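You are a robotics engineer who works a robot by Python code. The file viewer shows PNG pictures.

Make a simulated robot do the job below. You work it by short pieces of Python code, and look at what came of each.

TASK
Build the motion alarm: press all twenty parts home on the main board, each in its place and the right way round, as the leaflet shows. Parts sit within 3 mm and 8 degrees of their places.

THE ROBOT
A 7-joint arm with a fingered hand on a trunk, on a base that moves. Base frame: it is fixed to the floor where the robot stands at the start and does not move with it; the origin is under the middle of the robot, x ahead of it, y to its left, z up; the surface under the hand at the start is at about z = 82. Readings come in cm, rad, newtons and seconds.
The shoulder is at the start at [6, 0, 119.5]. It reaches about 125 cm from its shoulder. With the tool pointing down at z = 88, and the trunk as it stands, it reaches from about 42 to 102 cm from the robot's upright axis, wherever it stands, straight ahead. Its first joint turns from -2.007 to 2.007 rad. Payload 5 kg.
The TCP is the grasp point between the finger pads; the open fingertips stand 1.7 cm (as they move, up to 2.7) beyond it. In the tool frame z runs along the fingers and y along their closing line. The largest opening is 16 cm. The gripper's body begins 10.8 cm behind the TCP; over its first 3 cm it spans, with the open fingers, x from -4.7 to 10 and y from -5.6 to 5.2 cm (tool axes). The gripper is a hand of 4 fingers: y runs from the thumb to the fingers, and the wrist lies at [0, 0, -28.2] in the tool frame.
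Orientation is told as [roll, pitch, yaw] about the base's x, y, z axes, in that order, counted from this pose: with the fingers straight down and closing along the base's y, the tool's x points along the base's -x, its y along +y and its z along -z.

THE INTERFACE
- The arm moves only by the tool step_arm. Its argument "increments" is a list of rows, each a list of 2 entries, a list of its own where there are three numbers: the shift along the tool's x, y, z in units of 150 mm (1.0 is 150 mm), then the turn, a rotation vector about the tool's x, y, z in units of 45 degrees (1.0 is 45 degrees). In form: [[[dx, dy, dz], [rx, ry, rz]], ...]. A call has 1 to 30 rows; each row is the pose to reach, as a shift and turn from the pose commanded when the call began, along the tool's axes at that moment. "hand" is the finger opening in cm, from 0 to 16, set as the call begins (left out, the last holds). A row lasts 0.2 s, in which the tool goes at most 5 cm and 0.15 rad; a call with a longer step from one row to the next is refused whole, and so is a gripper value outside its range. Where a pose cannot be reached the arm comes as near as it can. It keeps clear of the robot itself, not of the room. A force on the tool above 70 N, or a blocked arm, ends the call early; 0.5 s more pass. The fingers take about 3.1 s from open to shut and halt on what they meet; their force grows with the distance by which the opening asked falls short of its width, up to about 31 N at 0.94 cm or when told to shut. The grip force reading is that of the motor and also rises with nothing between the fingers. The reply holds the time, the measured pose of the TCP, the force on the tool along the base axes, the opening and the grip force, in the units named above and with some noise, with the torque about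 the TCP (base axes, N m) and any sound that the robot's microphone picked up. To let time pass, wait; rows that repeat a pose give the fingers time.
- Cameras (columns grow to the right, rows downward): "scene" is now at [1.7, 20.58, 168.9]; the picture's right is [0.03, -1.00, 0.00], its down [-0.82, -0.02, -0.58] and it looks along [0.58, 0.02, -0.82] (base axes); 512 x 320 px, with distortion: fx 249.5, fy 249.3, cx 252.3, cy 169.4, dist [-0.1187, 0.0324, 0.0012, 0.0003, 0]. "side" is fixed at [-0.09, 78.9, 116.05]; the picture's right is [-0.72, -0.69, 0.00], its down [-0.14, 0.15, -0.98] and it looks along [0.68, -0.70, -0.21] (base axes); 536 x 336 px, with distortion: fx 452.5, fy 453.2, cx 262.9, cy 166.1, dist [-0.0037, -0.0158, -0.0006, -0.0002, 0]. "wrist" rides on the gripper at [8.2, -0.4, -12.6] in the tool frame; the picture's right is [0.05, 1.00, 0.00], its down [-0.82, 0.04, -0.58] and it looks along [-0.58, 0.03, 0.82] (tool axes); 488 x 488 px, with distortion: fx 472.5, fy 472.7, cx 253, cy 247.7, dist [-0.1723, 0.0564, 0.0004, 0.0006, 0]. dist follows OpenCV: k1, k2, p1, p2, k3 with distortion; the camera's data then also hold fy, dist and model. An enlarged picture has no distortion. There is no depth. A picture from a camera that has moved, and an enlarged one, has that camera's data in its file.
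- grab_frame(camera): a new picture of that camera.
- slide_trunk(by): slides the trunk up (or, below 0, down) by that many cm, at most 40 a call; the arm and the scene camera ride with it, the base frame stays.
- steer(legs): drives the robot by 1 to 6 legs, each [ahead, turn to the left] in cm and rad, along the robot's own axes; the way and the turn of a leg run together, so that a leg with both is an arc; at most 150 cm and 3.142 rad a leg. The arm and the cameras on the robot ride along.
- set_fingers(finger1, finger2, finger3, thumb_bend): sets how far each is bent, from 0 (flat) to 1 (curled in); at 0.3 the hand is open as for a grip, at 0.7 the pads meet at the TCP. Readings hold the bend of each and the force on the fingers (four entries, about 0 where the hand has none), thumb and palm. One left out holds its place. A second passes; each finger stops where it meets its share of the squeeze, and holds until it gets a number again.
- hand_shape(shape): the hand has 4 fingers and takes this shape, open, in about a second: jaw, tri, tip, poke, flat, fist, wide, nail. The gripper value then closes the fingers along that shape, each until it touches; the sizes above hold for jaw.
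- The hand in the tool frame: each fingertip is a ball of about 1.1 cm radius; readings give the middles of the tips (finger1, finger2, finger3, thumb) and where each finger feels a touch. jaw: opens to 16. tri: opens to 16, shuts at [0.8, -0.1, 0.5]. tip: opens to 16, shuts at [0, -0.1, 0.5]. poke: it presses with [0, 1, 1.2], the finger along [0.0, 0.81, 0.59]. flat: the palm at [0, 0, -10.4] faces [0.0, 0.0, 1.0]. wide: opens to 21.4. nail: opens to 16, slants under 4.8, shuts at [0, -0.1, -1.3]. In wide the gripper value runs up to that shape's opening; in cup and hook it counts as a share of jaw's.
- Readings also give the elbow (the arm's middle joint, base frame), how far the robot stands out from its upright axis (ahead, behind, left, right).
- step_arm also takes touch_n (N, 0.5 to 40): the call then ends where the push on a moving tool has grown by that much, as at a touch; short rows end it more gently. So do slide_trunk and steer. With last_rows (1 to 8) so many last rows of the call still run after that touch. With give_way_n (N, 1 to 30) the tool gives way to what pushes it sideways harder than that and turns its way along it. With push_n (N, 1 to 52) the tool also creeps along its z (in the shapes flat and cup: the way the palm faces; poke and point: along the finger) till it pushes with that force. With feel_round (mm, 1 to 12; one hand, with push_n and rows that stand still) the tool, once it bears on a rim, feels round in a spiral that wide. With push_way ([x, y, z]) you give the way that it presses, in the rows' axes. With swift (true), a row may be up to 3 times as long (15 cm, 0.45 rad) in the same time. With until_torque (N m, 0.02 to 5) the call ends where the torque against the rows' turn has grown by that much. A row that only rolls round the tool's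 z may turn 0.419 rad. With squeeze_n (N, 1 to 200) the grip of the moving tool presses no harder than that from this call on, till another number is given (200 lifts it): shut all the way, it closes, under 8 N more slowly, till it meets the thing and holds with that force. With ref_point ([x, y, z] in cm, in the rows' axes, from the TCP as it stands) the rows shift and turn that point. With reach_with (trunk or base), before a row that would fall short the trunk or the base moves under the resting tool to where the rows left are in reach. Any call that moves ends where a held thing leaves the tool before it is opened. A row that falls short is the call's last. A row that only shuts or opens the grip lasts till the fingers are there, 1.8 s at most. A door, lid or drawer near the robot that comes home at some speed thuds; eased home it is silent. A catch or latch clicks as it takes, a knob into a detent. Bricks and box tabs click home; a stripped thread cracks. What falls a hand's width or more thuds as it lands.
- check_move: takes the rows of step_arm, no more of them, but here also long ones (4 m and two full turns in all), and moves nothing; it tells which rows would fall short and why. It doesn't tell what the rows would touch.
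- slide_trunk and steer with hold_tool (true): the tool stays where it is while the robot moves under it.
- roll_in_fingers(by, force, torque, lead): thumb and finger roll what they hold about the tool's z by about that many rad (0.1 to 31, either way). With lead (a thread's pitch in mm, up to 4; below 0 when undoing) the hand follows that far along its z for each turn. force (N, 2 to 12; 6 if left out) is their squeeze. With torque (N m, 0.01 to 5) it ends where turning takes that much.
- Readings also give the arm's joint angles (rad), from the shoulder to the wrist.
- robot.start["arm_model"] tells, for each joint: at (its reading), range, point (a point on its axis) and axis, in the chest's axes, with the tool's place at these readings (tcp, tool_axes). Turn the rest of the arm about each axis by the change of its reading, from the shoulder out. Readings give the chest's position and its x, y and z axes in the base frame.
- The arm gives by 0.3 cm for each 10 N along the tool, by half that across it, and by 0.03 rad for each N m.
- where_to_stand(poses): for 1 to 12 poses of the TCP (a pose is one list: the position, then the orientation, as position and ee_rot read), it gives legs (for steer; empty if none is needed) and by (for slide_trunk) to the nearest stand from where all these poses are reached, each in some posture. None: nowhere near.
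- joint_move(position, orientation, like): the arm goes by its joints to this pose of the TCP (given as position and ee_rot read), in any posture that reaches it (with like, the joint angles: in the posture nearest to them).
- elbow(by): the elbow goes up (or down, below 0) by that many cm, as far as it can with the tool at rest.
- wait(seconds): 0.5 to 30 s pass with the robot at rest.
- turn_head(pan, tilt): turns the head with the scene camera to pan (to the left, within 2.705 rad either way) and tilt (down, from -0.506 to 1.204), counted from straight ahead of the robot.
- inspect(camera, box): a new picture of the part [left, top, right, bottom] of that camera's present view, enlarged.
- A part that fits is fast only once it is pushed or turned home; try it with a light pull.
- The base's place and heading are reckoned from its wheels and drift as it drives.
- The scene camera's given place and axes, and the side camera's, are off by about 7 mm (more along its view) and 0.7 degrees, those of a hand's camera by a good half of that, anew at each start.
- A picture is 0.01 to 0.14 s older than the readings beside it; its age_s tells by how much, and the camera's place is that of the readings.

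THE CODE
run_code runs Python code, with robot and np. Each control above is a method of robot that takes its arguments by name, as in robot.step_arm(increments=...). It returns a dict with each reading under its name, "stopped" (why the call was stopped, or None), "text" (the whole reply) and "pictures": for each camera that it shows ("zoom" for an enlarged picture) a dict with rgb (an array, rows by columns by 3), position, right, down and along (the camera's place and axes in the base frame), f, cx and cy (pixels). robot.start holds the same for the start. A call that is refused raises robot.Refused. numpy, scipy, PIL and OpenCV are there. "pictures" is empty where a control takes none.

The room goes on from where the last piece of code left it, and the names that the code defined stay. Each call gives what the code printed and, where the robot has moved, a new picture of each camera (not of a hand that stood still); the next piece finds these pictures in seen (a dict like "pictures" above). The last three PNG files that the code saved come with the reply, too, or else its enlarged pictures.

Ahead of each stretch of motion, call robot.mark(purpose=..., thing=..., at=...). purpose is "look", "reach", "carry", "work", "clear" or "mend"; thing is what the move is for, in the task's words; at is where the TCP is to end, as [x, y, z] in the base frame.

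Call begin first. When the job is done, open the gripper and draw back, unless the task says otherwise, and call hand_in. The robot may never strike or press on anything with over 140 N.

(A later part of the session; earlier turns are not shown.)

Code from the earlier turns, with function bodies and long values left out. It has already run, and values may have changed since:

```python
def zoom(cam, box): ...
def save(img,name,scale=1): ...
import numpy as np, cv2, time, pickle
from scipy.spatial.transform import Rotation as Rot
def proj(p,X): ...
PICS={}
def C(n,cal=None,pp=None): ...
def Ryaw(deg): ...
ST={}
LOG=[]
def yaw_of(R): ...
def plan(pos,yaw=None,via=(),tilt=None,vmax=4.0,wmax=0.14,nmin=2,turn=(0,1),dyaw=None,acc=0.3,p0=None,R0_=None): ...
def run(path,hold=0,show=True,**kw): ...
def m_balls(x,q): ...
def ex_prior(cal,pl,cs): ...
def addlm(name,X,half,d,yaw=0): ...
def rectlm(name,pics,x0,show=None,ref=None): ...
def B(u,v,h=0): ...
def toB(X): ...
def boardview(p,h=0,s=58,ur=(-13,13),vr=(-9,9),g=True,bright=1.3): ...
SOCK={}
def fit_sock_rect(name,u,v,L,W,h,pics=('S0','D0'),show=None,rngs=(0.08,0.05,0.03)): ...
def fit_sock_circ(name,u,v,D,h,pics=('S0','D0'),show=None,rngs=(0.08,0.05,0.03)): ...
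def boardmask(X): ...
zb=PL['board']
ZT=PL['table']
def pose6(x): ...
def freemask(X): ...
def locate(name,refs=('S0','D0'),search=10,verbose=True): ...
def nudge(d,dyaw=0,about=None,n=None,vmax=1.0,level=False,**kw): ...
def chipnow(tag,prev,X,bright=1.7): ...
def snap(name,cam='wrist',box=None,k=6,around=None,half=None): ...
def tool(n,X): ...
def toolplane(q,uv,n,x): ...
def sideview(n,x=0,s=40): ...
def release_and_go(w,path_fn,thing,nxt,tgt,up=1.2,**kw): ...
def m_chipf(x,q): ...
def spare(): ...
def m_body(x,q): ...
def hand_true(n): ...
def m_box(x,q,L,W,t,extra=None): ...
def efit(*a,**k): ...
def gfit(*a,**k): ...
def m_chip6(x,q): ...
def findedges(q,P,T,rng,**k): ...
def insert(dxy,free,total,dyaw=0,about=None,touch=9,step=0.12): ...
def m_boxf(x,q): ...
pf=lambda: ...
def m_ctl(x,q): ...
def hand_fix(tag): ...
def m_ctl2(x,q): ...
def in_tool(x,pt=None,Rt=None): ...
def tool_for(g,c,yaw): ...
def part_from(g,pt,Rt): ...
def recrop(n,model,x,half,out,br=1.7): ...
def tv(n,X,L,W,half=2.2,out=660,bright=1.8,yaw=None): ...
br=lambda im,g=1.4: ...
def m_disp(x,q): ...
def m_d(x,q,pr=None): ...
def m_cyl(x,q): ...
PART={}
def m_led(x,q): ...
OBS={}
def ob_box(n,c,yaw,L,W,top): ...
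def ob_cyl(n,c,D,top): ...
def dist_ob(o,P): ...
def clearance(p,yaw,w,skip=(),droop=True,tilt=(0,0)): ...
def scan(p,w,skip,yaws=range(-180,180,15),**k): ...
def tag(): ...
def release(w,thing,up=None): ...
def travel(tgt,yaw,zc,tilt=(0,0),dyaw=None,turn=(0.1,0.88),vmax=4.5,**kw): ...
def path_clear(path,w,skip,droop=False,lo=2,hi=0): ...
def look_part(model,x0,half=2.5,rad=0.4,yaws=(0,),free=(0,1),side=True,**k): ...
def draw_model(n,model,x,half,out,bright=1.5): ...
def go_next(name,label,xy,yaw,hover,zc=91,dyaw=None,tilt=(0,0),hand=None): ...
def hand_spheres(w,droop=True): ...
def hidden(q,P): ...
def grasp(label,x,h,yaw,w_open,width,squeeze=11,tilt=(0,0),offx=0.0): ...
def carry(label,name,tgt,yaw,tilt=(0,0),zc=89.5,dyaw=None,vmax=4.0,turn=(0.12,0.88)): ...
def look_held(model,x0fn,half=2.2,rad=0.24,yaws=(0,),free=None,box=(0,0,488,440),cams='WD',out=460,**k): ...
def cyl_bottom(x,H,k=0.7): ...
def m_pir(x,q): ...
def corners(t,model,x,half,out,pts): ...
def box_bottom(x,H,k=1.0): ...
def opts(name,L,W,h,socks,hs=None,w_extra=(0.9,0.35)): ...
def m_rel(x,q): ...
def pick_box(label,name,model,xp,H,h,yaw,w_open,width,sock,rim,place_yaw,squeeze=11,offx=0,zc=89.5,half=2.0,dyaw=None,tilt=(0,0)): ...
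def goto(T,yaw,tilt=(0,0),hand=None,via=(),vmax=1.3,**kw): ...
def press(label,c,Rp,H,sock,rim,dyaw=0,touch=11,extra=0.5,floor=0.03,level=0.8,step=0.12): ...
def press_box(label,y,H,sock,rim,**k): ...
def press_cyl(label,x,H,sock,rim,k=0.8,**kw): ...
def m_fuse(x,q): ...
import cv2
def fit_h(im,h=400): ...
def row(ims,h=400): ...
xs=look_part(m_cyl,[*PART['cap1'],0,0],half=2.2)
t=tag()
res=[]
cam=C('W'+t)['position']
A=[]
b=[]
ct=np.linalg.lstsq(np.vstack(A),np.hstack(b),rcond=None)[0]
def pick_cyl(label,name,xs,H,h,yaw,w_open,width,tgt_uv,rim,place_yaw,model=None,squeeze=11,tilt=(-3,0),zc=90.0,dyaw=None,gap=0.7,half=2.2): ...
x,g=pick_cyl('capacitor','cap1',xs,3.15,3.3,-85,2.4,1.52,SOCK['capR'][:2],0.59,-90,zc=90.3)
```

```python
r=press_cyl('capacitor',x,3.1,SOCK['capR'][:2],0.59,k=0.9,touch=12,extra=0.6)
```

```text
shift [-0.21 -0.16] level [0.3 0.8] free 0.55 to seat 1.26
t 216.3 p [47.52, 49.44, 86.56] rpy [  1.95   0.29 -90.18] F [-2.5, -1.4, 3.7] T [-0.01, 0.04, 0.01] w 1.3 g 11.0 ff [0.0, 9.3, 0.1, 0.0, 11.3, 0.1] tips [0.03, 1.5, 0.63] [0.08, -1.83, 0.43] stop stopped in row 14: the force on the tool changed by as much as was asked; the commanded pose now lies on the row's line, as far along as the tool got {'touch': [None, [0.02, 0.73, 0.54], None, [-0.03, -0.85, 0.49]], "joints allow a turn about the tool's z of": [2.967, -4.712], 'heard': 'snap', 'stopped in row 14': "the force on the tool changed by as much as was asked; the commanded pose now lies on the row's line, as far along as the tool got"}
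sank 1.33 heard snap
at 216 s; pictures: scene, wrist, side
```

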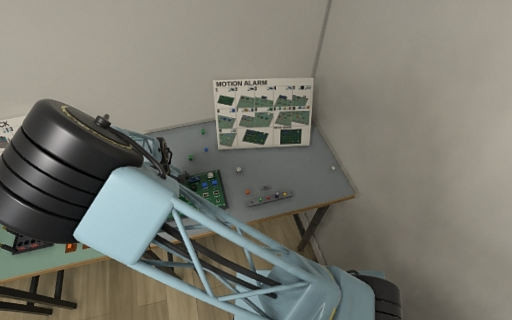

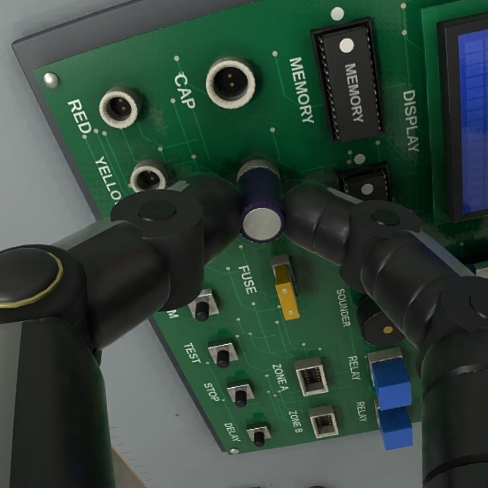

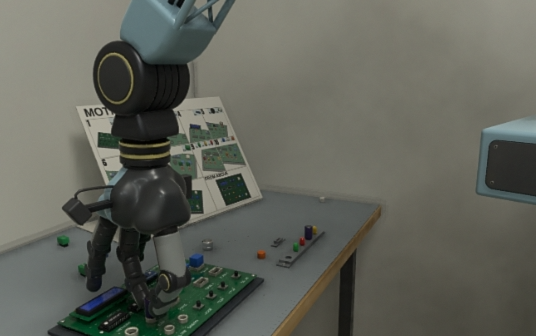

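```python
release(2.3,'capacitor')
ob_cyl('cap1',B(*SOCK['capR'][:2]),1.55,zb+3.2)
print([(yw,)+clearance(B(*SOCK['capL'][:2],2.85),yw,2.3,['capL'],droop=True,tilt=(-3,0)) for yw in range(-75,-14,10)])
off=np.array([0.07,-0.29,0])
r=go_next('cap2','capacitor',PART['cap2'][:2]+off[:2],-65,5.9,zc=91,tilt=(-3,0))
xs=look_part(m_cyl,[*(PART['cap2'][:3]+off),*PART['cap2'][3:],0,0],half=2.2)
```

```text
released 218.8 [47.62, 49.44, 86.47] [0.0, 0.0, 0.0, 0.0, 0.1, 0.0] 2.25 None
[(-75, 0.24, 'disp2/s'), (-65, 0.43, 'disp2/s'), (-55, 0.5, 'disp2/s'), (-45, 0.83, 'memL/f'), (-35, 0.87, 's_ledY/t'), (-25, 0.49, 'cap1/t'), (-15, -0.01, 'cap1/t')]
rows 13 clear ((3.17, 'yellow/t'), 12)
t 221.8 p [51.73, 10.37, 88.23] rpy [  2.81  -0.17 -64.8 ] F [0.7, 0.2, -1.0] T [0.02, 0.01, 0.03] w 2.32 g 0.1 ff [0.0, 0.0, 0.0, 0.1, 0.1, 0.1] tips [0.07, 2.19, 0.63] [0.04, -2.55, 0.38] stop None {"joints allow a turn about the tool's z of": [4.363, -4.014]}
fit [51.638 10.411 85.493  1.199  1.52   2.545  0.     0.   ] inliers [0.9]
in tool [ 0.08 -0.2   2.73] vs map [-0.04 -0.09  0.  ]
at 222 s; pictures: scene, wrist, side, a.png
```

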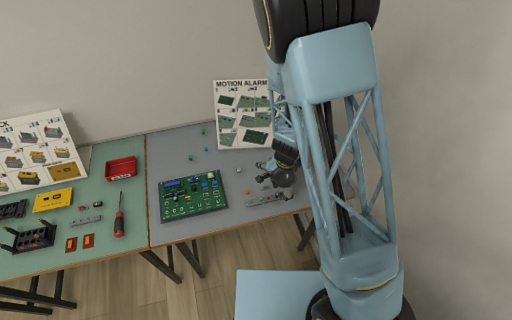

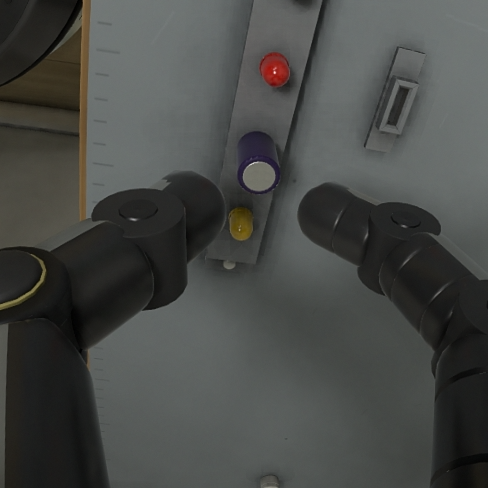

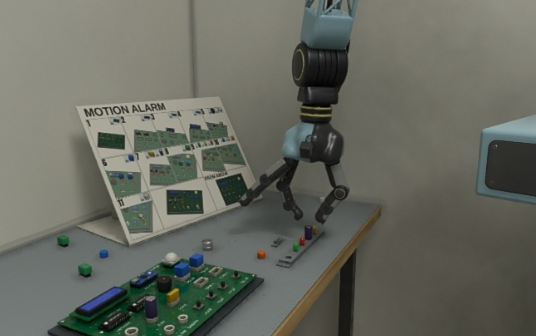

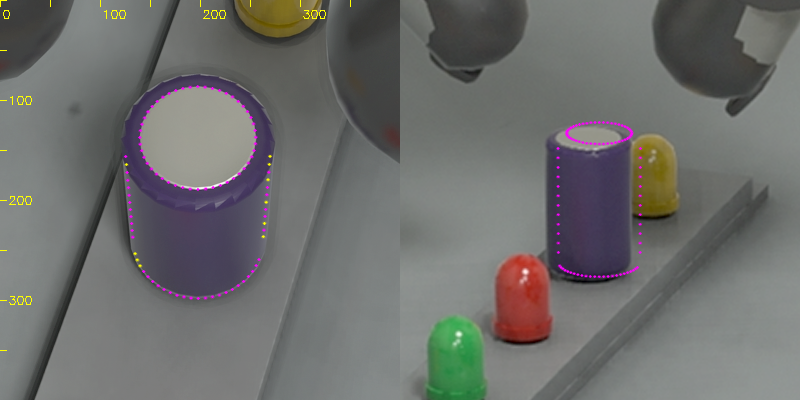

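```python
def held_clear(path,g,H,r,skip,lo=3):
    best=(9,'',0)
    pts=[]
    for i in range(lo,len(path)):
        for f in (0.33,0.66,1):
            p=path[i-1][0]*(1-f)+path[i][0]*f; R=path[i][1]
            P=np.array([p+R@g-[0,0,H-0.3]]); 
            for k,o in OBS.items():
                if k in skip: continue
                d=float(dist_ob(o,P)[0])-r
                if d<best[0]: best=(round(d,2),k,i)
    return best
p_keep=ST['p'].copy(); ST['p']=np.array([xs[0],xs[1],ZT+3.3])
for zc in (90.5,91.5,92.5):
    tg=B(*SOCK['capL'][:2],0.59+3.1+0.7-0.1); pa=travel(tg,-42,zc,(-3,0),None,turn=(0.12,0.88),vmax=4.0)
    print(zc,len(pa),held_clear(pa,np.zeros(3),3.1,0.76,['cap2','s_capL','board','mat','rack']),path_clear(pa,1.4,['cap2'],droop=True,lo=3))
ST['p']=p_keep
```

```text
90.5 16 (-0.76, 'cap1', 12) ((0.96, 'cap1/f'), 12)
91.5 16 (-0.22, 'cap1', 12) ((1.29, 'cap1/t'), 15)
92.5 16 (0.27, 'cap1', 13) ((1.29, 'cap1/t'), 15)
at 222 s; pictures: none, as the robot has not moved
```

```python
def arc(tgt,yaw,vias,tilt,zc,vmax=4.0,turn=(0.12,0.85),dyaw=None):
    p0=ST['p'].copy()
    return plan(np.asarray(tgt,float),yaw,via=[[p0[0],p0[1],zc]]+[list(v) for v in vias],tilt=tilt,dyaw=dyaw,turn=turn,vmax=vmax,acc=0.25)
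ST['p']=np.array([xs[0],xs[1],ZT+3.3])
for zc,vv in ((90.5,[B(-9.4,-5.0,7.0)]),(91,[B(-10,-4.5,7.3)]),(91,[B(-10,-4,7.3),B(-9.5,-1.8,6)])):
    pa=arc(tg,-42,vv,(-3,0),zc)
    print(zc,len(pa),held_clear(pa,np.zeros(3),3.1,0.76,['cap2','s_capL','board','mat','rack']),path_clear(pa,1.4,['cap2'],droop=True,lo=3)); print(np.array([toB(p) for p,_ in pa]).round(1).tolist())
ST['p']=p_keep
```

```text
90.5 16 (0.76, 'red', 3) ((1.29, 'cap1/t'), 15)
[[33.0, -9.0, 2.2], [32.3, -8.9, 3.4], [30.3, -8.7, 4.7], [27.1, -8.4, 5.7], [23.3, -8.1, 6.3], [19.5, -7.7, 6.7], [15.7, -7.4, 6.8], [11.9, -7.0, 6.9], [8.1, -6.6, 6.9], [4.3, -6.1, 6.8], [0.5, -5.6, 6.7], [-3.3, -4.8, 6.4], [-6.5, -3.9, 5.9], [-8.6, -2.9, 5.3], [-9.4, -1.9, 4.6], [-9.4, -1.6, 4.3]]
91 16 (0.85, 'cap1', 12) ((1.29, 'cap1/t'), 15)
[[33.0, -9.0, 2.2], [32.4, -8.9, 3.5], [30.4, -8.7, 4.9], [27.3, -8.4, 6.0], [23.5, -8.0, 6.7], [19.7, -7.6, 7.1], [15.8, -7.2, 7.2], [12.0, -6.8, 7.3], [8.1, -6.4, 7.3], [4.3, -5.9, 7.2], [0.5, -5.3, 7.0], [-3.3, -4.6, 6.7], [-6.6, -3.7, 6.2], [-8.7, -2.8, 5.4], [-9.4, -1.9, 4.6], [-9.4, -1.6, 4.3]]
91 17 (0.84, 'red', 3) ((1.29, 'cap1/t'), 16)
[[33.0, -9.0, 2.1], [32.5, -8.9, 3.4], [30.8, -8.7, 4.8], [27.9, -8.4, 5.9], [24.2, -8.0, 6.6], [20.5, -7.5, 7.0], [16.7, -7.1, 7.2], [13.0, -6.7, 7.3], [9.2, -6.2, 7.3], [5.4, -5.8, 7.3], [1.7, -5.3, 7.3], [-2.1, -4.7, 7.2], [-5.8, -4.1, 7.1], [-8.8, -3.5, 6.9], [-9.6, -2.2, 5.9], [-9.4, -1.6, 4.7], [-9.4, -1.6, 4.3]]
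at 222 s; pictures: none, as the robot has not moved
```

```python
def pick_cyl(label,name,xs,H,h,yaw,w_open,width,tgt_uv,rim,place_yaw,model=None,squeeze=11,tilt=(-3,0),zc=90.0,dyaw=None,gap=0.7,half=2.2,vias=None,gy=-0.08):
    model=model or m_cyl
    if not grasp(label,xs,h,yaw,w_open,width,squeeze=squeeze,tilt=tilt): print('no grip'); return None,None
    g=(xs[:3]-ST['p'])@ST['R']; print('g',g.round(2)); g[1]=gy
    Rn=Ryaw(place_yaw)@Rot.from_rotvec(np.radians([*tilt,0])).as_matrix()
    tgt=B(*tgt_uv,rim+H+gap)-Rn@g-np.array([0.05,0.18,0])
    if vias is None: r=carry(label,name,tgt,place_yaw,tilt=tilt,zc=zc,dyaw=dyaw)
    else:
        pa=arc(tgt,place_yaw,vias,tilt,zc,dyaw=dyaw); robot.mark(purpose='carry',thing=label,at=tgt.tolist()); r=run(pa,hold=1)
    if r['stopped']: return None,g
    x=look_held(model,lambda pt,Rt:[*(pt+Rt@g),*xs[3:6],0,0],free=[0,1,2,6,7],half=half); print('want',tgt_uv)
    return x,g
x,g=pick_cyl('capacitor','cap2',xs,3.1,3.3,-65,2.3,1.52,SOCK['capL'][:2],0.6,-42,zc=91,vias=[B(-10,-4.5,7.3)])
```

```text
at [ 0.05  0.21 -0.1 ] [0.0, 0.0, 0.1, 0.1, 0.0, 0.0] None
t 224.6 p [51.73, 10.62, 85.29] rpy [  3.38  -0.06 -65.37] F [-0.2, -0.9, -0.4] T [-0.01, 0.04, 0.02] w 1.15 g 10.9 ff [0.0, 9.7, 0.0, 0.1, 9.8, 0.0] tips [0.02, 1.49, 0.57] [0.03, -1.85, 0.41] stop None {'mean force': [0.0, -0.06, 0.3], 'touch': [None, [0.03, 0.64, 0.61], None, [-0.01, -0.8, 0.41]], "joints allow a turn about the tool's z of": [4.363, -4.014]}
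g [-0.15 -0.16 -0.21]
t 228.2 p [46.25, 53.04, 87.94] rpy [  2.86   0.   -41.71] F [0.2, -0.9, -0.6] T [0.0, -0.02, -0.01] w 1.16 g 11.5 ff [0.1, 9.9, 0.0, 0.0, 9.9, 0.0] tips [0.02, 1.49, 0.57] [0.03, -1.85, 0.41] stop None {'touch': [None, [0.03, 0.76, 0.54], None, [-0.07, -0.79, 0.39]], "joints allow a turn about the tool's z of": [3.84, -4.014]}
Traceback (most recent call last):
  File "code113", line 11, in pick_cyl
    x=look_held(model,lambda pt,Rt:[*(pt+Rt@g),*xs[3:6],0,0],free=[0,1,2,6,7],half=half); print('want',tgt_uv)
  File "code81", line 38, in look_held
    t=tag(); snap('W'+t,box=list(box)); snap('D'+t,'side',around=ST['p']-[0,0,1],half=half+2.5); locate('W'+t)
             ~~~~^^^^^^^^^^^^^^^^^^^^^
  File "code33", line 4, in snap
    p=_snap(name,cam,box,k,around,half)
  File "code5", line 49, in hires
    tiles=[zc(cam,u,v,k) for v in vs for u in us]
           ~~^^^^^^^^^^^
TypeError: 'int' object is not callable
at 228 s; pictures: scene, wrist, side
```

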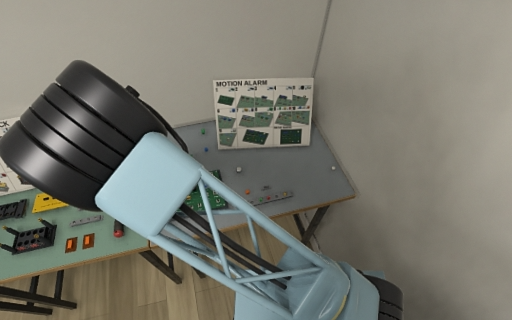

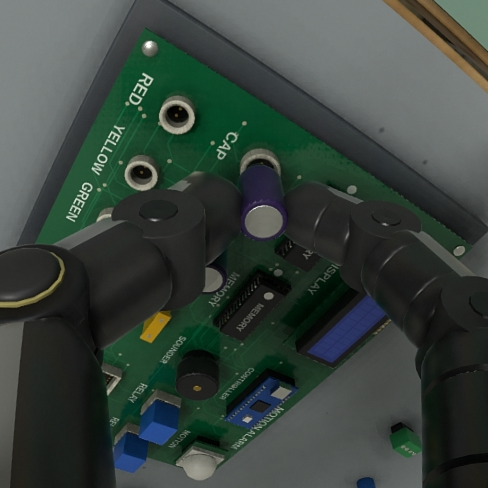

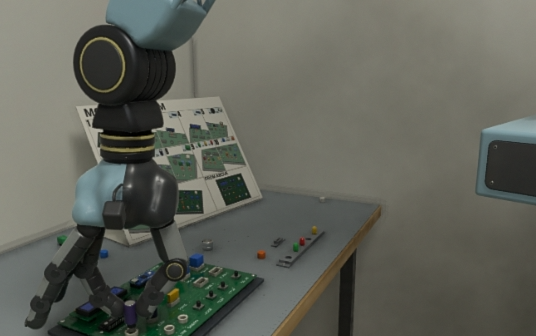

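```python
import subprocess,re,glob
import linecache
import ast
defs={}
for k_ in sorted([k for k in linecache.cache if re.fullmatch(r'code\d+',k)],key=lambda s_:int(s_[4:])):
    tx=''.join(linecache.getlines(k_))
    try: tr=ast.parse(tx)
    except: continue
    for nd in tr.body:
        if isinstance(nd,ast.FunctionDef): defs[nd.name]=ast.get_source_segment(tx,nd)
for fn in sorted(glob.glob('lib*.py')):
    tx=open(fn).read()
    for nd in ast.parse(tx).body:
        if isinstance(nd,ast.FunctionDef): defs.setdefault(nd.name,ast.get_source_segment(tx,nd))
bad=[k for k in defs if not callable(globals().get(k))]; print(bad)
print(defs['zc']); exec(defs['zc'])
g=np.array([-0.15,-0.08,-0.21])
x=look_held(m_cyl,lambda pt,Rt:[*(pt+Rt@g),*xs[3:6],0,0],free=[0,1,2,6,7],half=2.2); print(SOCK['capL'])
```

```text
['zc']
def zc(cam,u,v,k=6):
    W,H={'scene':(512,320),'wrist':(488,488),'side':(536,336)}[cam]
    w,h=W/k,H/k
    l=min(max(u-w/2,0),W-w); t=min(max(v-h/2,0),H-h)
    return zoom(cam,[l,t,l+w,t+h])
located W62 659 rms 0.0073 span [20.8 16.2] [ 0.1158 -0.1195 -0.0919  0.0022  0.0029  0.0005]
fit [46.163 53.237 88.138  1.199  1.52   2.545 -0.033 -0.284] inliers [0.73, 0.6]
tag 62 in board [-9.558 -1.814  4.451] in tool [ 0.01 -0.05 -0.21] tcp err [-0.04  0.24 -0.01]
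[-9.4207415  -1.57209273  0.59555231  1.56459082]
at 228 s; pictures: a.png
```

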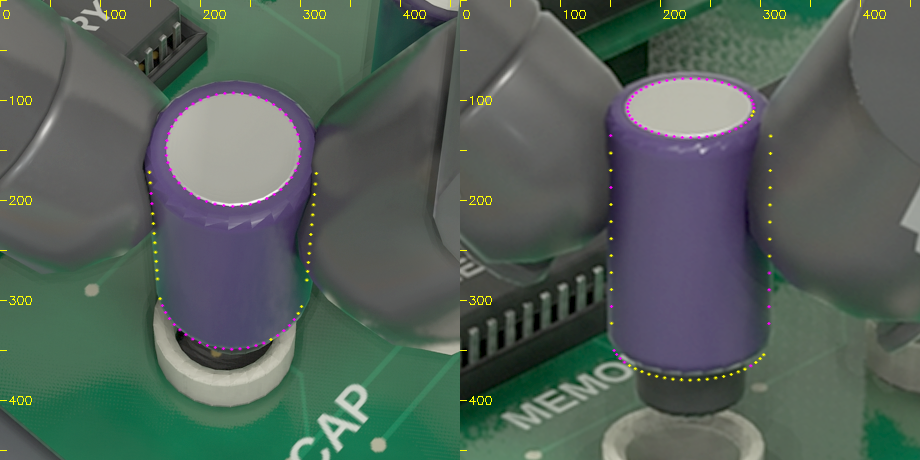

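```python
r=press_cyl('capacitor',x,3.1,SOCK['capL'][:2],0.6,k=0.9,touch=12,extra=0.6)
```

```text
shift [ 0.26 -0.06] level [0.  0.2] free 0.6 to seat 1.32
t 231.2 p [46.38, 52.91, 86.45] rpy [  2.98   0.06 -41.71] F [0.2, -0.2, 9.5] T [0.02, 0.0, 0.04] w 1.29 g 11.2 ff [0.1, 12.0, 0.0, 0.0, 12.9, 0.1] tips [0.02, 1.49, 0.57] [0.02, -1.79, 0.33] stop None {'touch': [None, [-0.04, 0.72, 0.53], None, [-0.03, -0.76, 0.42]], "joints allow a turn about the tool's z of": [3.84, -4.014], 'heard': 'snap'}
sank 1.49 heard snap
at 231 s; pictures: scene, wrist, side
```

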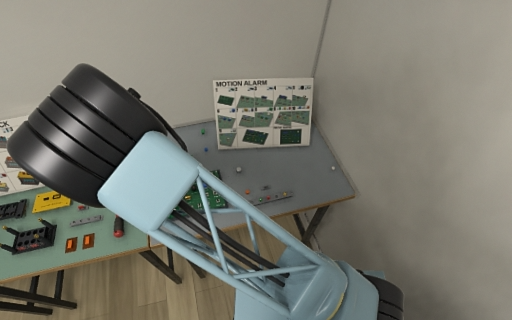

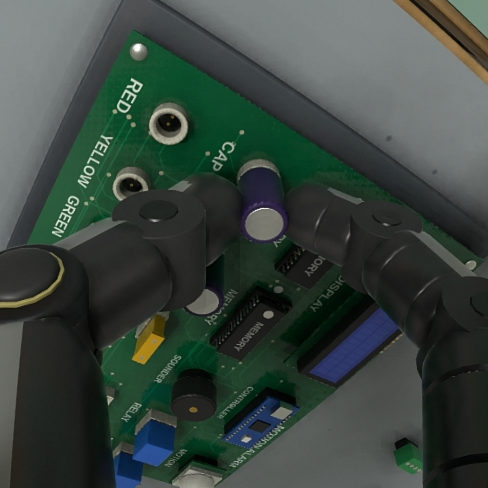

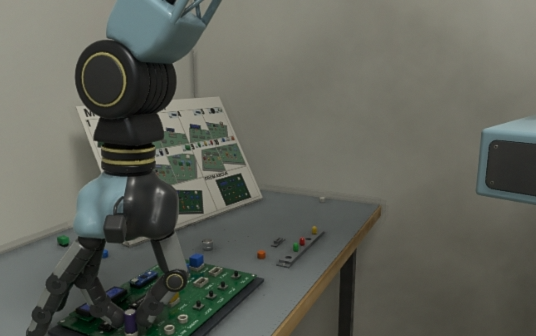

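```python
release(2.2,'capacitor')
ob_cyl('cap2',B(*SOCK['capL'][:2]),1.55,zb+3.2)
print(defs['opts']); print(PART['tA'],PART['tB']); 
for k_ in ['relA','relB','pir','pir2','pir3','s_zA','s_zB','st_stop','s_stop']: print(k_,OBS[k_], toB([*OBS[k_][1],zb]).round(2))
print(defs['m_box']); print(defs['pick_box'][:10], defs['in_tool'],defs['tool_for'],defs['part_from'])
```

```text
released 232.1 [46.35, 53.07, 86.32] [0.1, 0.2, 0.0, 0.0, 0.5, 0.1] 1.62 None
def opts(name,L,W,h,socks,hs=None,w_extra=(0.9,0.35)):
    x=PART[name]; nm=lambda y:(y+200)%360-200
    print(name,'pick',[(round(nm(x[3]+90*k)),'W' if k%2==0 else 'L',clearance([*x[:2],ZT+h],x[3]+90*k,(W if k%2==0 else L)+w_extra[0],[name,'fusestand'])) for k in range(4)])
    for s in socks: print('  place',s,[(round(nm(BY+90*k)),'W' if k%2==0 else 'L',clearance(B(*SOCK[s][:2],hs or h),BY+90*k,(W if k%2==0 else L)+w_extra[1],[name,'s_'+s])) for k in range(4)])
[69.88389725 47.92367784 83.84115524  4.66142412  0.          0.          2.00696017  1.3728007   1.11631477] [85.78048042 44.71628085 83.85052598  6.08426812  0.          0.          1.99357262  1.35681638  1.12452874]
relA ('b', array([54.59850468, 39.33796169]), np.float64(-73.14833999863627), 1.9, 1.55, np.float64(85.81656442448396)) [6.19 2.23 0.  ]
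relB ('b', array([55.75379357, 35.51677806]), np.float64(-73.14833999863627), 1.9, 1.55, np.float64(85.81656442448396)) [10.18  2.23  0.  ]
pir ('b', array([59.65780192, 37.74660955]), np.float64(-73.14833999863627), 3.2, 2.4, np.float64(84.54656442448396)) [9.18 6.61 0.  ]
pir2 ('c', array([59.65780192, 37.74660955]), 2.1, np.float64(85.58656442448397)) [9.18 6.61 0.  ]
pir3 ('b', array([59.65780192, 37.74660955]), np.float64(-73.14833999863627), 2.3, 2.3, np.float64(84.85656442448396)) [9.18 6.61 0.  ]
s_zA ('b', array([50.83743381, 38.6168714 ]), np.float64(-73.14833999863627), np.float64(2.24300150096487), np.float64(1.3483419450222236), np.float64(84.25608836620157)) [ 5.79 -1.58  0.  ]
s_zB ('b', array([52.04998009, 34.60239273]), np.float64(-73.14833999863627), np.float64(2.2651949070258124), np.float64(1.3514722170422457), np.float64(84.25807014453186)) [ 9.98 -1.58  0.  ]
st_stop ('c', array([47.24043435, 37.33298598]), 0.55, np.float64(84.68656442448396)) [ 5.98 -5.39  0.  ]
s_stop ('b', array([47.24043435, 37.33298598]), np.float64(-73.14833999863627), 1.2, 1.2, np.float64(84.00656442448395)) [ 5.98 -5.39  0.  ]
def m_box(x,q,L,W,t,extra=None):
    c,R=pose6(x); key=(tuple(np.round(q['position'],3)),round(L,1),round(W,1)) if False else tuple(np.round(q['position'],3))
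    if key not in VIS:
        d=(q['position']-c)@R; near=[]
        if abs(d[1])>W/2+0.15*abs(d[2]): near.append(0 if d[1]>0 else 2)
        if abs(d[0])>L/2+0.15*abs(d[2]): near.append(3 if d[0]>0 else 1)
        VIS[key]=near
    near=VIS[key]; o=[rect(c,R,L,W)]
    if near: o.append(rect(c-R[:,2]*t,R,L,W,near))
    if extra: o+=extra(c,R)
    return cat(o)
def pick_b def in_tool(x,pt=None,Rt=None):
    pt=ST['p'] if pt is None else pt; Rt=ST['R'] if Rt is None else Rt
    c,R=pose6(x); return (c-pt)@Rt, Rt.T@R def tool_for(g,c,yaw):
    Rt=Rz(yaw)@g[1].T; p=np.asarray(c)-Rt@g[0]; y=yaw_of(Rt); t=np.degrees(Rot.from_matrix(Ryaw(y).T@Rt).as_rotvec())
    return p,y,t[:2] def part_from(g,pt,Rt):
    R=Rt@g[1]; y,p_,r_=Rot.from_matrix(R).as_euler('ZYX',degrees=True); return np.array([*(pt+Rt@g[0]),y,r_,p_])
at 232 s; pictures: scene, wrist, side
```

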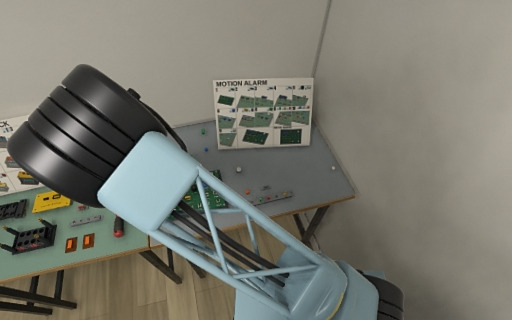

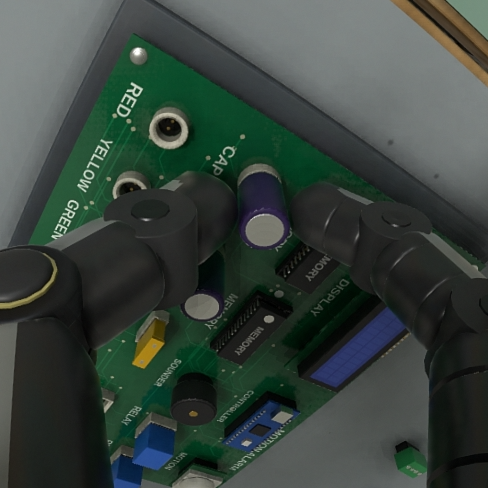

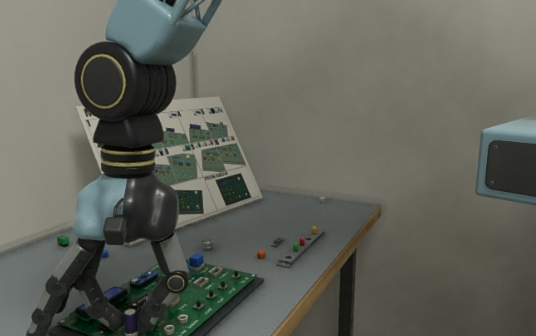

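```python
for n in ('tA','tB'): opts(n,2.0,1.37,2.0,['zA','zB'],hs=2.0)
ims=[]
for n in ('tA','tB'):
    X=np.array(PART[n][:3])-[0,0,0.6]
    for cam_ in ('scene','side'):
        pic=snap('tmpA',cam_,around=X,half=2.5); uv=proj(pic,X); k_=pic['f']/np.linalg.norm(X-pic['position'])*2.2
        ims.append(pic['rgb'][max(0,int(uv[1]-k_)):int(uv[1]+k_),max(0,int(uv[0]-k_)):int(uv[0]+k_)])
pic=snap('tmpB',box=[370,420,450,488]); ims.append(pic['rgb'])
save(row(ims,360),'a.png')
z1=zoom('scene',[245,100,275,130])['rgb']; save(row([z1],700),'b.png')
```

```text
tA pick [(5, 'W', (4.13, 'blue/t')), (95, 'L', (-0.96, 'ctrl/s')), (-175, 'W', (1.01, 'leaflet/s')), (-85, 'L', (1.72, 'tB/s'))]
  place zA [(-73, 'W', (-0.8, 'pir2/s')), (17, 'L', (-0.37, 'memR/s')), (107, 'W', (-0.59, 'relA/t')), (-163, 'L', (0.02, 's_zB/f'))]
  place zB [(-73, 'W', (-0.77, 'relB/f')), (17, 'L', (-0.74, 'snd/s')), (107, 'W', (-0.59, 'relB/t')), (-163, 'L', (-0.2, 's_zA/t'))]
tB pick [(6, 'W', (-0.84, 'leaflet/t')), (96, 'L', (-2.3, 'leaflet/cam')), (-174, 'W', (-3.85, 'backwall/cam')), (-84, 'L', (-6.81, 'backwall/s'))]
  place zA [(-73, 'W', (-0.8, 'pir2/s')), (17, 'L', (-0.37, 'memR/s')), (107, 'W', (-0.59, 'relA/t')), (-163, 'L', (0.02, 's_zB/f'))]
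  place zB [(-73, 'W', (-0.77, 'relB/f')), (17, 'L', (-0.74, 'snd/s')), (107, 'W', (-0.59, 'relB/t')), (-163, 'L', (-0.2, 's_zA/t'))]
at 232 s; pictures: a.png, b.png
```

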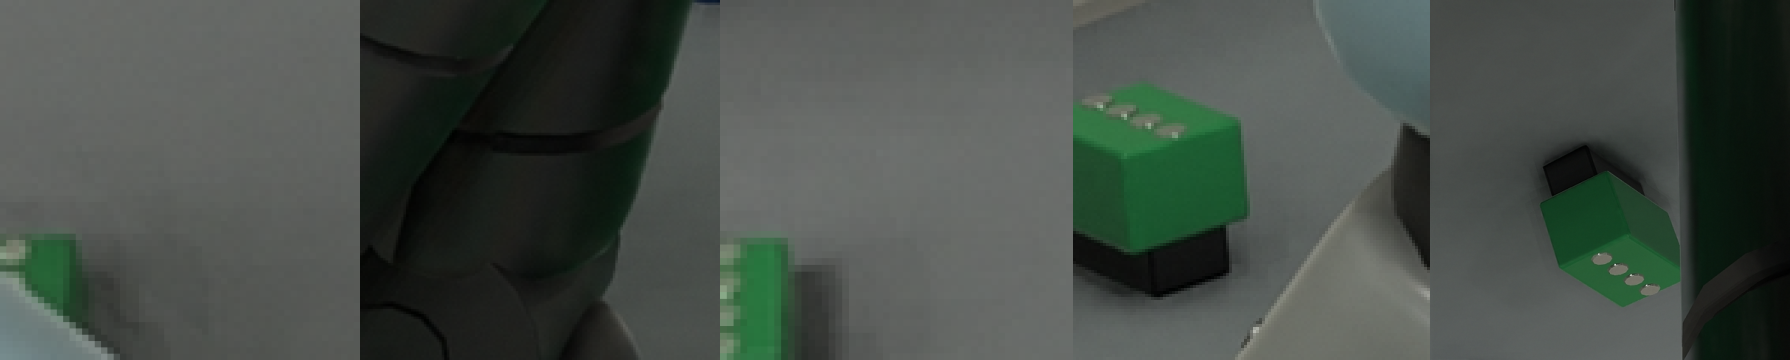

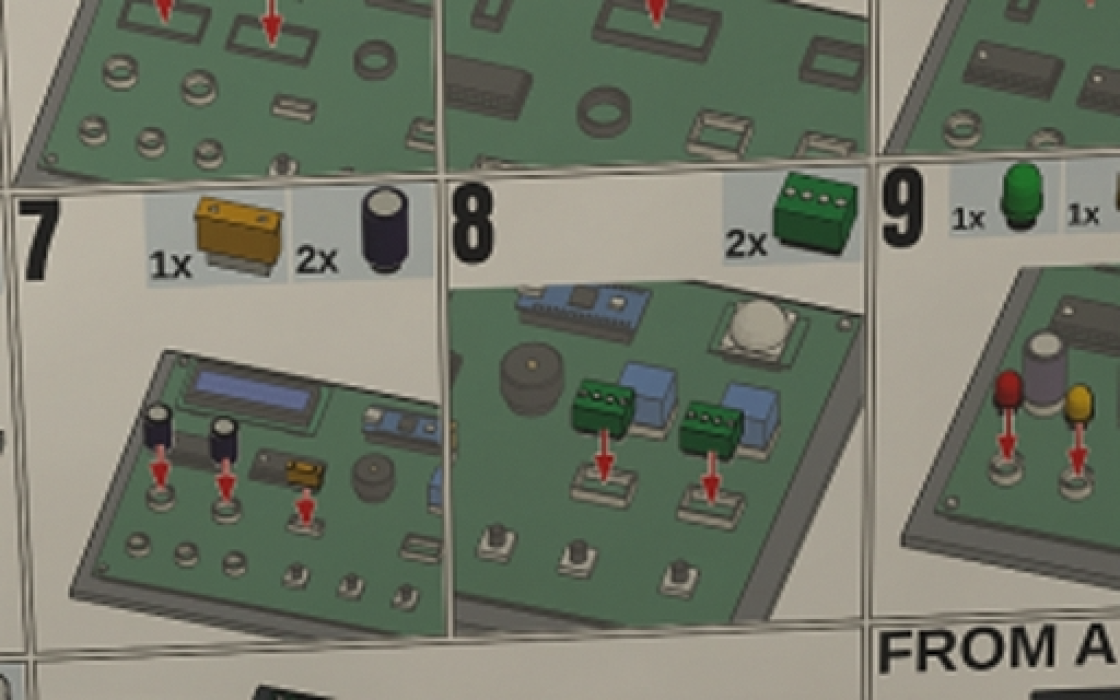

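```python
for L_ in LOG:
    if L_['shape']=='nail': print(L_['clock'],L_['gripper_width'],L_['fingertips'],L_.get('touch'),L_['finger forces'][1],round(np.degrees(L_['ee_rot'][2])),L_['position'][2])
print([(k,v['cam'],v['rgb'].shape[:2]) for k,v in PICS.items()][:70])
```

```text
0.06, 9.05, 0.7], [-3.04, 12.32, -1.43], [-0.06, -9.32, 0.4]] None 0.0 0 114.45
4.4 2.5 [[3.07, 12.44, -1.35], [-0.01, 2.31, -1.22], [-3.04, 12.32, -1.43], [0.02, -2.47, -1.37]] None 0.1 -4 88.46
5.7 2.52 [[3.02, 12.37, -1.44], [-0.01, 2.31, -1.22], [-3.02, 12.46, -1.49], [0.02, -2.47, -1.37]] None 0.0 -4 83.04
7.7 2.52 [[3.02, 12.37, -1.44], [-0.01, 2.31, -1.22], [-3.02, 12.46, -1.49], [0.02, -2.47, -1.37]] None 0.0 -4 82.04
9.7 2.52 [[3.02, 12.37, -1.44], [-0.01, 2.31, -1.22], [-3.02, 12.46, -1.49], [0.02, -2.47, -1.37]] None 0.0 -5 82.96
10.6 2.52 [[3.02, 12.37, -1.44], [-0.01, 2.31, -1.22], [-3.02, 12.46, -1.49], [0.02, -2.47, -1.37]] None 0.0 -5 82.44
12.3 0.36 [[2.96, 11.67, -0.82], [0.0, 1.19, -1.08], [-3.0, 11.72, -0.8], [0.02, -1.74, -1.29]] [None, [0.0, 0.44, -0.25], None, [-0.02, -0.84, -0.28]] 6.7 -5 82.44
17.6 0.33 [[3.01, 9.64, 0.4], [0.0, 1.19, -1.08], [-3.0, 9.46, 0.47], [0.02, -1.74, -1.29]] [None, [0.01, 0.47, -0.14], None, [0.01, -0.92, 0.04]] 9.2 107 85.45
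18.4 0.33 [[3.01, 9.64, 0.4], [0.0, 1.19, -1.08], [-3.01, 9.63, 0.37], [0.02, -1.74, -1.29]] [[3.06, 9.51, 1.26], [0.03, 0.33, -0.17], [-3.02, 9.6, 1.28], [-0.01, -0.85, -0.1]] 9.2 107 84.77
23.2 1.77 [[2.93, 12.49, -1.47], [-0.05, 1.9, -1.01], [-2.95, 12.19, -1.2], [0.05, -2.2, -1.42]] None 0.1 107 83.9
29.1 1.75 [[2.93, 12.49, -1.47], [-0.05, 1.9, -1.01], [-3.0, 12.58, -1.45], [0.05, -2.2, -1.42]] None 0.0 -25 85.28
30.4 1.75 [[2.93, 12.49, -1.47], [-0.05, 1.9, -1.01], [-3.0, 12.58, -1.45], [0.05, -2.2, -1.42]] None 0.1 -25 82.48
31.9 0.27 [[2.98, 11.21, -0.44], [-0.03, 1.23, -1.26], [-2.99, 11.23, -0.58], [0.02, -1.65, -1.24]] [[2.97, 11.19, 0.45], [0.04, 0.43, -0.19], [-2.98, 11.25, 0.53], [0.05, -0.85, -0.15]] 25.8 -25 82.51
40.5 2.01 [[2.99, 12.22, -1.44], [-0.04, 2.09, -1.24], [-3.0, 12.43, -1.55], [0.04, -2.27, -1.39]] None 0.0 140 92.12
43.9 2.01 [[2.99, 12.22, -1.44], [-0.04, 2.09, -1.24], [-3.0, 12.43, -1.55], [0.04, -2.27, -1.39]] None 0.0 175 84.18
45.6 2.01 [[2.99, 12.22, -1.44], [-0.04, 2.09, -1.24], [-3.0, 12.43, -1.55], [0.04, -2.27, -1.39]] None 0.1 175 82.59
46.7 2.21 [[2.99, 12.22, -1.44], [-0.04, 2.09, -1.24], [-3.0, 12.43, -1.55], [-0.05, -2.37, -1.4]] None 0.0 175 82.48
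48.2 0.73 [[3.02, 10.88, -0.25], [-0.07, 1.29, -1.16], [-3.01, 11.48, -0.64], [0.0, -1.88, -1.43]] [None, [-0.09, 0.49, -0.22], None, [-0.16, -1.02, -0.19]] 2.7 175 82.49
51.2 0.7 [[3.04, 11.29, -0.58], [-0.07, 1.29, -1.16], [-2.96, 11.6, -0.75], [0.05, -1.81, -1.41]] [None, [-0.08, 0.47, -0.32], None, [-0.15, -0.89, -0.17]] 2.2 175 83.91
55.7 0.67 [[3.03, 10.67, -0.11], [0.03, 1.23, -1.2], [-3.07, 10.12, 0.16], [0.05, -1.81, -1.41]] [None, [-0.09, 0.5, -0.15], None, [-0.07, -1.05, -0.21]] 4.5 84 91.05
60.5 0.57 [[3.0, 10.85, -0.34], [0.01, 1.36, -1.05], [-2.98, 10.86, -0.33], [0.05, -1.81, -1.41]] [None, [-0.11, 0.65, -0.15], None, [0.01, -0.88, -0.19]] 3.9 -3 86.58
62.2 0.57 [[3.0, 10.85, -0.34], [0.01, 1.36, -1.05], [-2.98, 10.86, -0.33], [0.05, -1.81, -1.41]] [None, [-0.09, 0.6, -0.2], None, [0.0, -0.93, -0.22]] 3.8 -3 85.21
64.0 3.17 [[3.04, 12.52, -1.49], [0.04, 2.73, -1.11], [-2.98, 12.52, -1.44], [-0.01, -2.89, -1.45]] None 0.0 -2 85.2
66.6 1.86 [[3.04, 12.52, -1.49], [0.0, 1.98, -1.18], [-2.98, 12.52, -1.44], [-0.05, -2.11, -1.39]] None 0.0 2 84.66
67.9 1.86 [[3.04, 12.52, -1.49], [0.0, 1.98, -1.18], [-2.98, 12.52, -1.44], [-0.05, -2.11, -1.39]] None 0.1 3 82.31
69.4 0.48 [[3.01, 11.4, -0.6], [-0.06, 1.18, -1.18], [-3.0, 11.33, -0.61], [0.07, -1.67, -1.46]] [[3.13, 11.39, 0.42], [0.0, 0.48, -0.27], [-2.93, 11.43, 0.37], [0.02, -0.84, -0.16]] 5.5 3 82.34
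73.4 0.42 [[2.94, 9.88, 0.35], [-0.06, 1.18, -1.18], [-3.04, 9.86, 0.25], [-0.04, -1.66, -1.29]] [None, [-0.02, 0.54, -0.16], None, [-0.05, -0.74, -0.22]] 7.5 -73 84.92
75.8 0.51 [[2.94, 9.88, 0.35], [-0.06, 1.18, -1.18], [-3.04, 9.86, 0.25], [-0.03, -1.62, -1.36]] [None, [0.06, 0.56, -0.31], None, [0.06, -0.86, -0.2]] 9.5 -73 83.94
77.9 2.26 [[3.01, 12.5, -1.42], [-0.07, 2.24, -1.17], [-3.0, 12.44, -1.39], [0.03, -2.43, -1.36]] None 0.0 -73 83.91
82.2 2.27 [[3.01, 12.5, -1.42], [-0.07, 2.24, -1.17], [-3.0, 12.19, -1.31], [0.03, -2.43, -1.36]] None 0.1 27 92.29
85.8 2.27 [[3.01, 12.5, -1.42], [-0.07, 2.24, -1.17], [-3.0, 12.19, -1.31], [0.03, -2.43, -1.36]] None 0.0 103 84.93
86.9 2.27 [[3.01, 12.5, -1.42], [-0.07, 2.24, -1.17], [-3.0, 12.19, -1.31], [0.03, -2.43, -1.36]] None 0.0 104 82.57
88.2 0.92 [[3.0, 11.84, -0.98], [0.0, 1.46, -1.27], [-2.99, 11.34, -0.63], [-0.03, -1.85, -1.42]] [None, [-0.03, 0.73, -0.22], None, [-0.27, -1.34, -0.14]] 3.2 104 82.61
89.9 2.26 [[2.98, 12.47, -1.56], [-0.02, 2.05, -1.12], [-2.97, 12.55, -1.49], [0.01, -2.36, -1.5]] [None, None, None, [0.25, -1.49, -0.41]] 0.0 104 82.63
91.6 0.37 [[2.98, 12.47, -1.56], [0.01, 1.27, -1.04], [-2.97, 12.55, -1.49], [0.0, -1.58, -1.39]] [None, [-0.07, 0.64, -0.25], None, [0.06, -1.2, -0.23]] 2.6 104 82.69
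92.5 0.32 [[2.93, 12.0, -1.07], [-0.07, 1.41, -1.11], [-2.99, 11.9, -1.03], [0.03, -1.41, -1.28]] [None, [-0.23, 0.77, -0.18], None, [0.3, -0.64, -0.21]] 6.8 104 82.88
93.4 2.29 [[3.02, 12.5, -1.48], [-0.08, 2.31, -1.22], [-3.06, 12.45, -1.48], [0.05, -2.7, -1.33]] [None, None, None, [0.39, -2.02, -0.11]] 0.0 104 83.28
98.0 2.5 [[3.02, 12.5, -1.48], [-0.08, 2.31, -1.22], [-3.06, 12.45, -1.48], [0.03, -2.53, -1.44]] [None, None, None, [0.25, -1.76, -0.19]] 0.0 9 90.66
101.7 2.51 [[3.02, 12.5, -1.48], [-0.08, 2.31, -1.22], [-3.06, 12.45, -1.48], [0.03, -2.53, -1.44]] [None, None, None, [0.29, -1.97, -0.25]] 0.1 -74 85.45
105.1 2.47 [[3.02, 12.5, -1.48], [-0.08, 2.31, -1.22], [-3.06, 12.45, -1.48], [0.03, -2.53, -1.44]] [None, None, None, [0.26, -1.91, -0.12]] 0.0 -75 84.14
107.2 2.6 [[3.02, 12.5, -1.48], [-0.08, 2.31, -1.22], [-3.06, 12.45, -1.48], [-0.05, -2.76, -1.38]] None 0.0 -75 84.1
108.6 2.6 [[3.02, 12.5, -1.48], [-0.08, 2.31, -1.22], [-3.06, 12.45, -1.48], [0.06, -2.6, -1.39]] None 0.1 -62 90.38
[('S0', 'scene', (1148, 1315)), ('D0', 'side', (1469, 2213)), ('W0', 'wrist', (3014, 3199)), ('W1', 'wrist', (3209, 3203)), ('D1', 'side', (716, 780)), ('S1', 'scene', (419, 514)), ('W2', 'wrist', (3209, 3203)), ('D2', 'side', (875, 2271)), ('S2', 'scene', (831, 1291)), ('W3', 'wrist', (1331, 1336)), ('D3', 'side', (340, 535)), ('W4', 'wrist', (1371, 1374)), ('D4', 'side', (340, 535)), ('W5', 'wrist', (2619, 3203)), ('D5', 'side', (463, 537)), ('W6', 'wrist', (2104, 2380)), ('D6', 'side', (336, 536)), ('D6b', 'side', (633, 1076)), ('W7', 'wrist', (2104, 2380)), ('D7', 'side', (336, 536)), ('W8', 'wrist', (2104, 2380)), ('D8', 'side', (336, 536)), ('W9', 'hand', (2007, 2766)), ('D9', 'side', (349, 536)), ('W10', 'hand', (1260, 1266)), ('D10', 'side', (336, 536)), ('W11', 'hand',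 (2128, 2848)), ('D11', 'side', (336, 536)), ('S12', 'scene', (708, 1291)), ('D12', 'side', (873, 2090)), ('W13', 'hand', (2167, 3199)), ('D13', 'side', (349, 536)), ('W14', 'hand', (2167, 3199)), ('W15', 'hand', (2167, 3199)), ('W16', 'hand', (1486, 1441)), ('D16', 'side', (369, 536)), ('W17', 'hand', (1486, 1441)), ('W18', 'hand', (1618, 1454)), ('D18', 'side', (501, 536)), ('S18', 'scene', (320, 512)), ('W19', 'hand', (1444, 1772)), ('W20', 'hand', (1222, 1234)), ('S20', 'scene', (319, 511)), ('W21', 'hand', (1254, 1259)), ('D21', 'side', (418, 536)), ('W22', 'hand', (2246, 2832)), ('D22', 'side', (336, 536)), ('W23', 'hand', (2246, 2832)), ('D23', 'side', (336, 536)), ('W24', 'hand', (1770, 1795)), ('D24', 'side', (410, 536)), ('W25', 'hand', (1401, 1411)), ('D25', 'side', (336, 536)), ('W26', 'hand', (1398, 1410)), ('D26', 'side', (336, 536)), ('W27', 'hand', (1389, 1396)), ('D27', 'side', (336, 536)), ('W28', 'hand', (1544, 1560)), ('D28', 'side', (336, 536)), ('W29', 'hand', (2468, 2553)), ('D29', 'side', (432, 536)), ('W30', 'hand', (2468, 2553)), ('D30', 'side', (335, 536)), ('W31', 'hand', (2468, 2553)), ('D31', 'side', (853, 1023)), ('W32', 'hand', (2550, 2316)), ('D32', 'side', (400, 536)), ('W33', 'hand', (1428, 2049)), ('D33', 'side', (336, 536)), ('W34', 'hand', (1428, 2049))]
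at 232 s; pictures: none, as the robot has not moved
```

```python
def nail_view(dn,wn):
    qd=C(dn); Wp=PICS[wn]; pt,Rt=Wp['tcp'],Wp['Rt']; im=qd['rgb'].copy(); S_=2
    im=cv2.resize(im,None,fx=S_,fy=S_,interpolation=cv2.INTER_CUBIC); im=np.clip(im*1.6,0,255).astype(np.uint8)
    for yy in range(-5,6):
        for zz in range(-4,2):
            uv=proj(qd,pt+Rt@np.array([0,yy,zz]))*S_; cv2.circle(im,(int(uv[0]),int(uv[1])),3 if (yy or zz) else 5,(255,255,0) if yy>=0 else (255,0,255),-1)
    cv2.putText(im,f'{dn} yaw {yaw_of(Rt):.0f}',(5,25),0,0.8,(255,255,255),2); return im
print([(k,round(yaw_of(v['Rt'])),v['tcp'].round(1).tolist()) for k,v in PICS.items() if k[0]=='W' and 'Rt' in v][:36])
```

```text
[('W1', -4, [74.9, 52.0, 88.5]), ('W2', -4, [75.8, 51.7, 82.0]), ('W3', -5, [67.3, 51.3, 83.0]), ('W4', -5, [67.2, 51.5, 82.4]), ('W5', 107, [51.7, 48.2, 85.4]), ('W6', 107, [51.6, 48.1, 84.8]), ('W7', 107, [51.6, 48.1, 84.5]), ('W8', 107, [51.7, 48.1, 83.9]), ('W9', -25, [55.8, -8.9, 85.3]), ('W10', -25, [56.0, -9.0, 82.5]), ('W11', 58, [52.2, 28.5, 92.7]), ('W13', 175, [37.5, 37.8, 84.2]), ('W14', 175, [37.6, 37.6, 82.6]), ('W15', 175, [37.8, 37.5, 82.5]), ('W16', 175, [38.1, 37.6, 83.9]), ('W17', 175, [38.1, 37.6, 83.9]), ('W18', -3, [78.4, 58.2, 86.6]), ('W19', -2, [78.2, 58.2, 85.2]), ('W20', 2, [77.6, 58.2, 84.7]), ('W21', 3, [77.8, 58.1, 82.3]), ('W22', -73, [50.5, 53.2, 84.9]), ('W23', -73, [50.5, 53.1, 83.9]), ('W24', 103, [43.4, 21.9, 84.9]), ('W25', 104, [43.5, 21.9, 82.6]), ('W26', 104, [43.5, 21.9, 82.6]), ('W27', 104, [43.9, 21.9, 82.7]), ('W28', 104, [43.5, 21.9, 83.3]), ('W29', -74, [59.4, 44.2, 85.4]), ('W30', -75, [59.0, 44.0, 84.1]), ('W31', -75, [57.9, 43.8, 84.1]), ('W32', 17, [71.9, 3.4, 88.0]), ('W33', 17, [71.9, 3.4, 85.8]), ('W34', 17, [72.0,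 2.6, 86.3]), ('W35', 17, [54.9, 52.8, 87.3]), ('W36', 17, [54.8, 52.6, 86.0]), ('W41', 17, [55.0, 51.7, 88.0])]
at 232 s; pictures: none, as the robot has not moved
```

```python
ims=[nail_view('D'+k,'W'+k) for k in ['9','22','29','13']]
save(np.concatenate([row(ims[:2],600)[:,:1850],row(ims[2:],600)[:,:1850]],0) if min(row(ims[:2],600).shape[1],row(ims[2:],600).shape[1])>=1850 else row(ims[:2],600),'a.png'); save(row(ims[2:],600),'b.png')
```

```text
at 232 s; pictures: a.png, b.png
```

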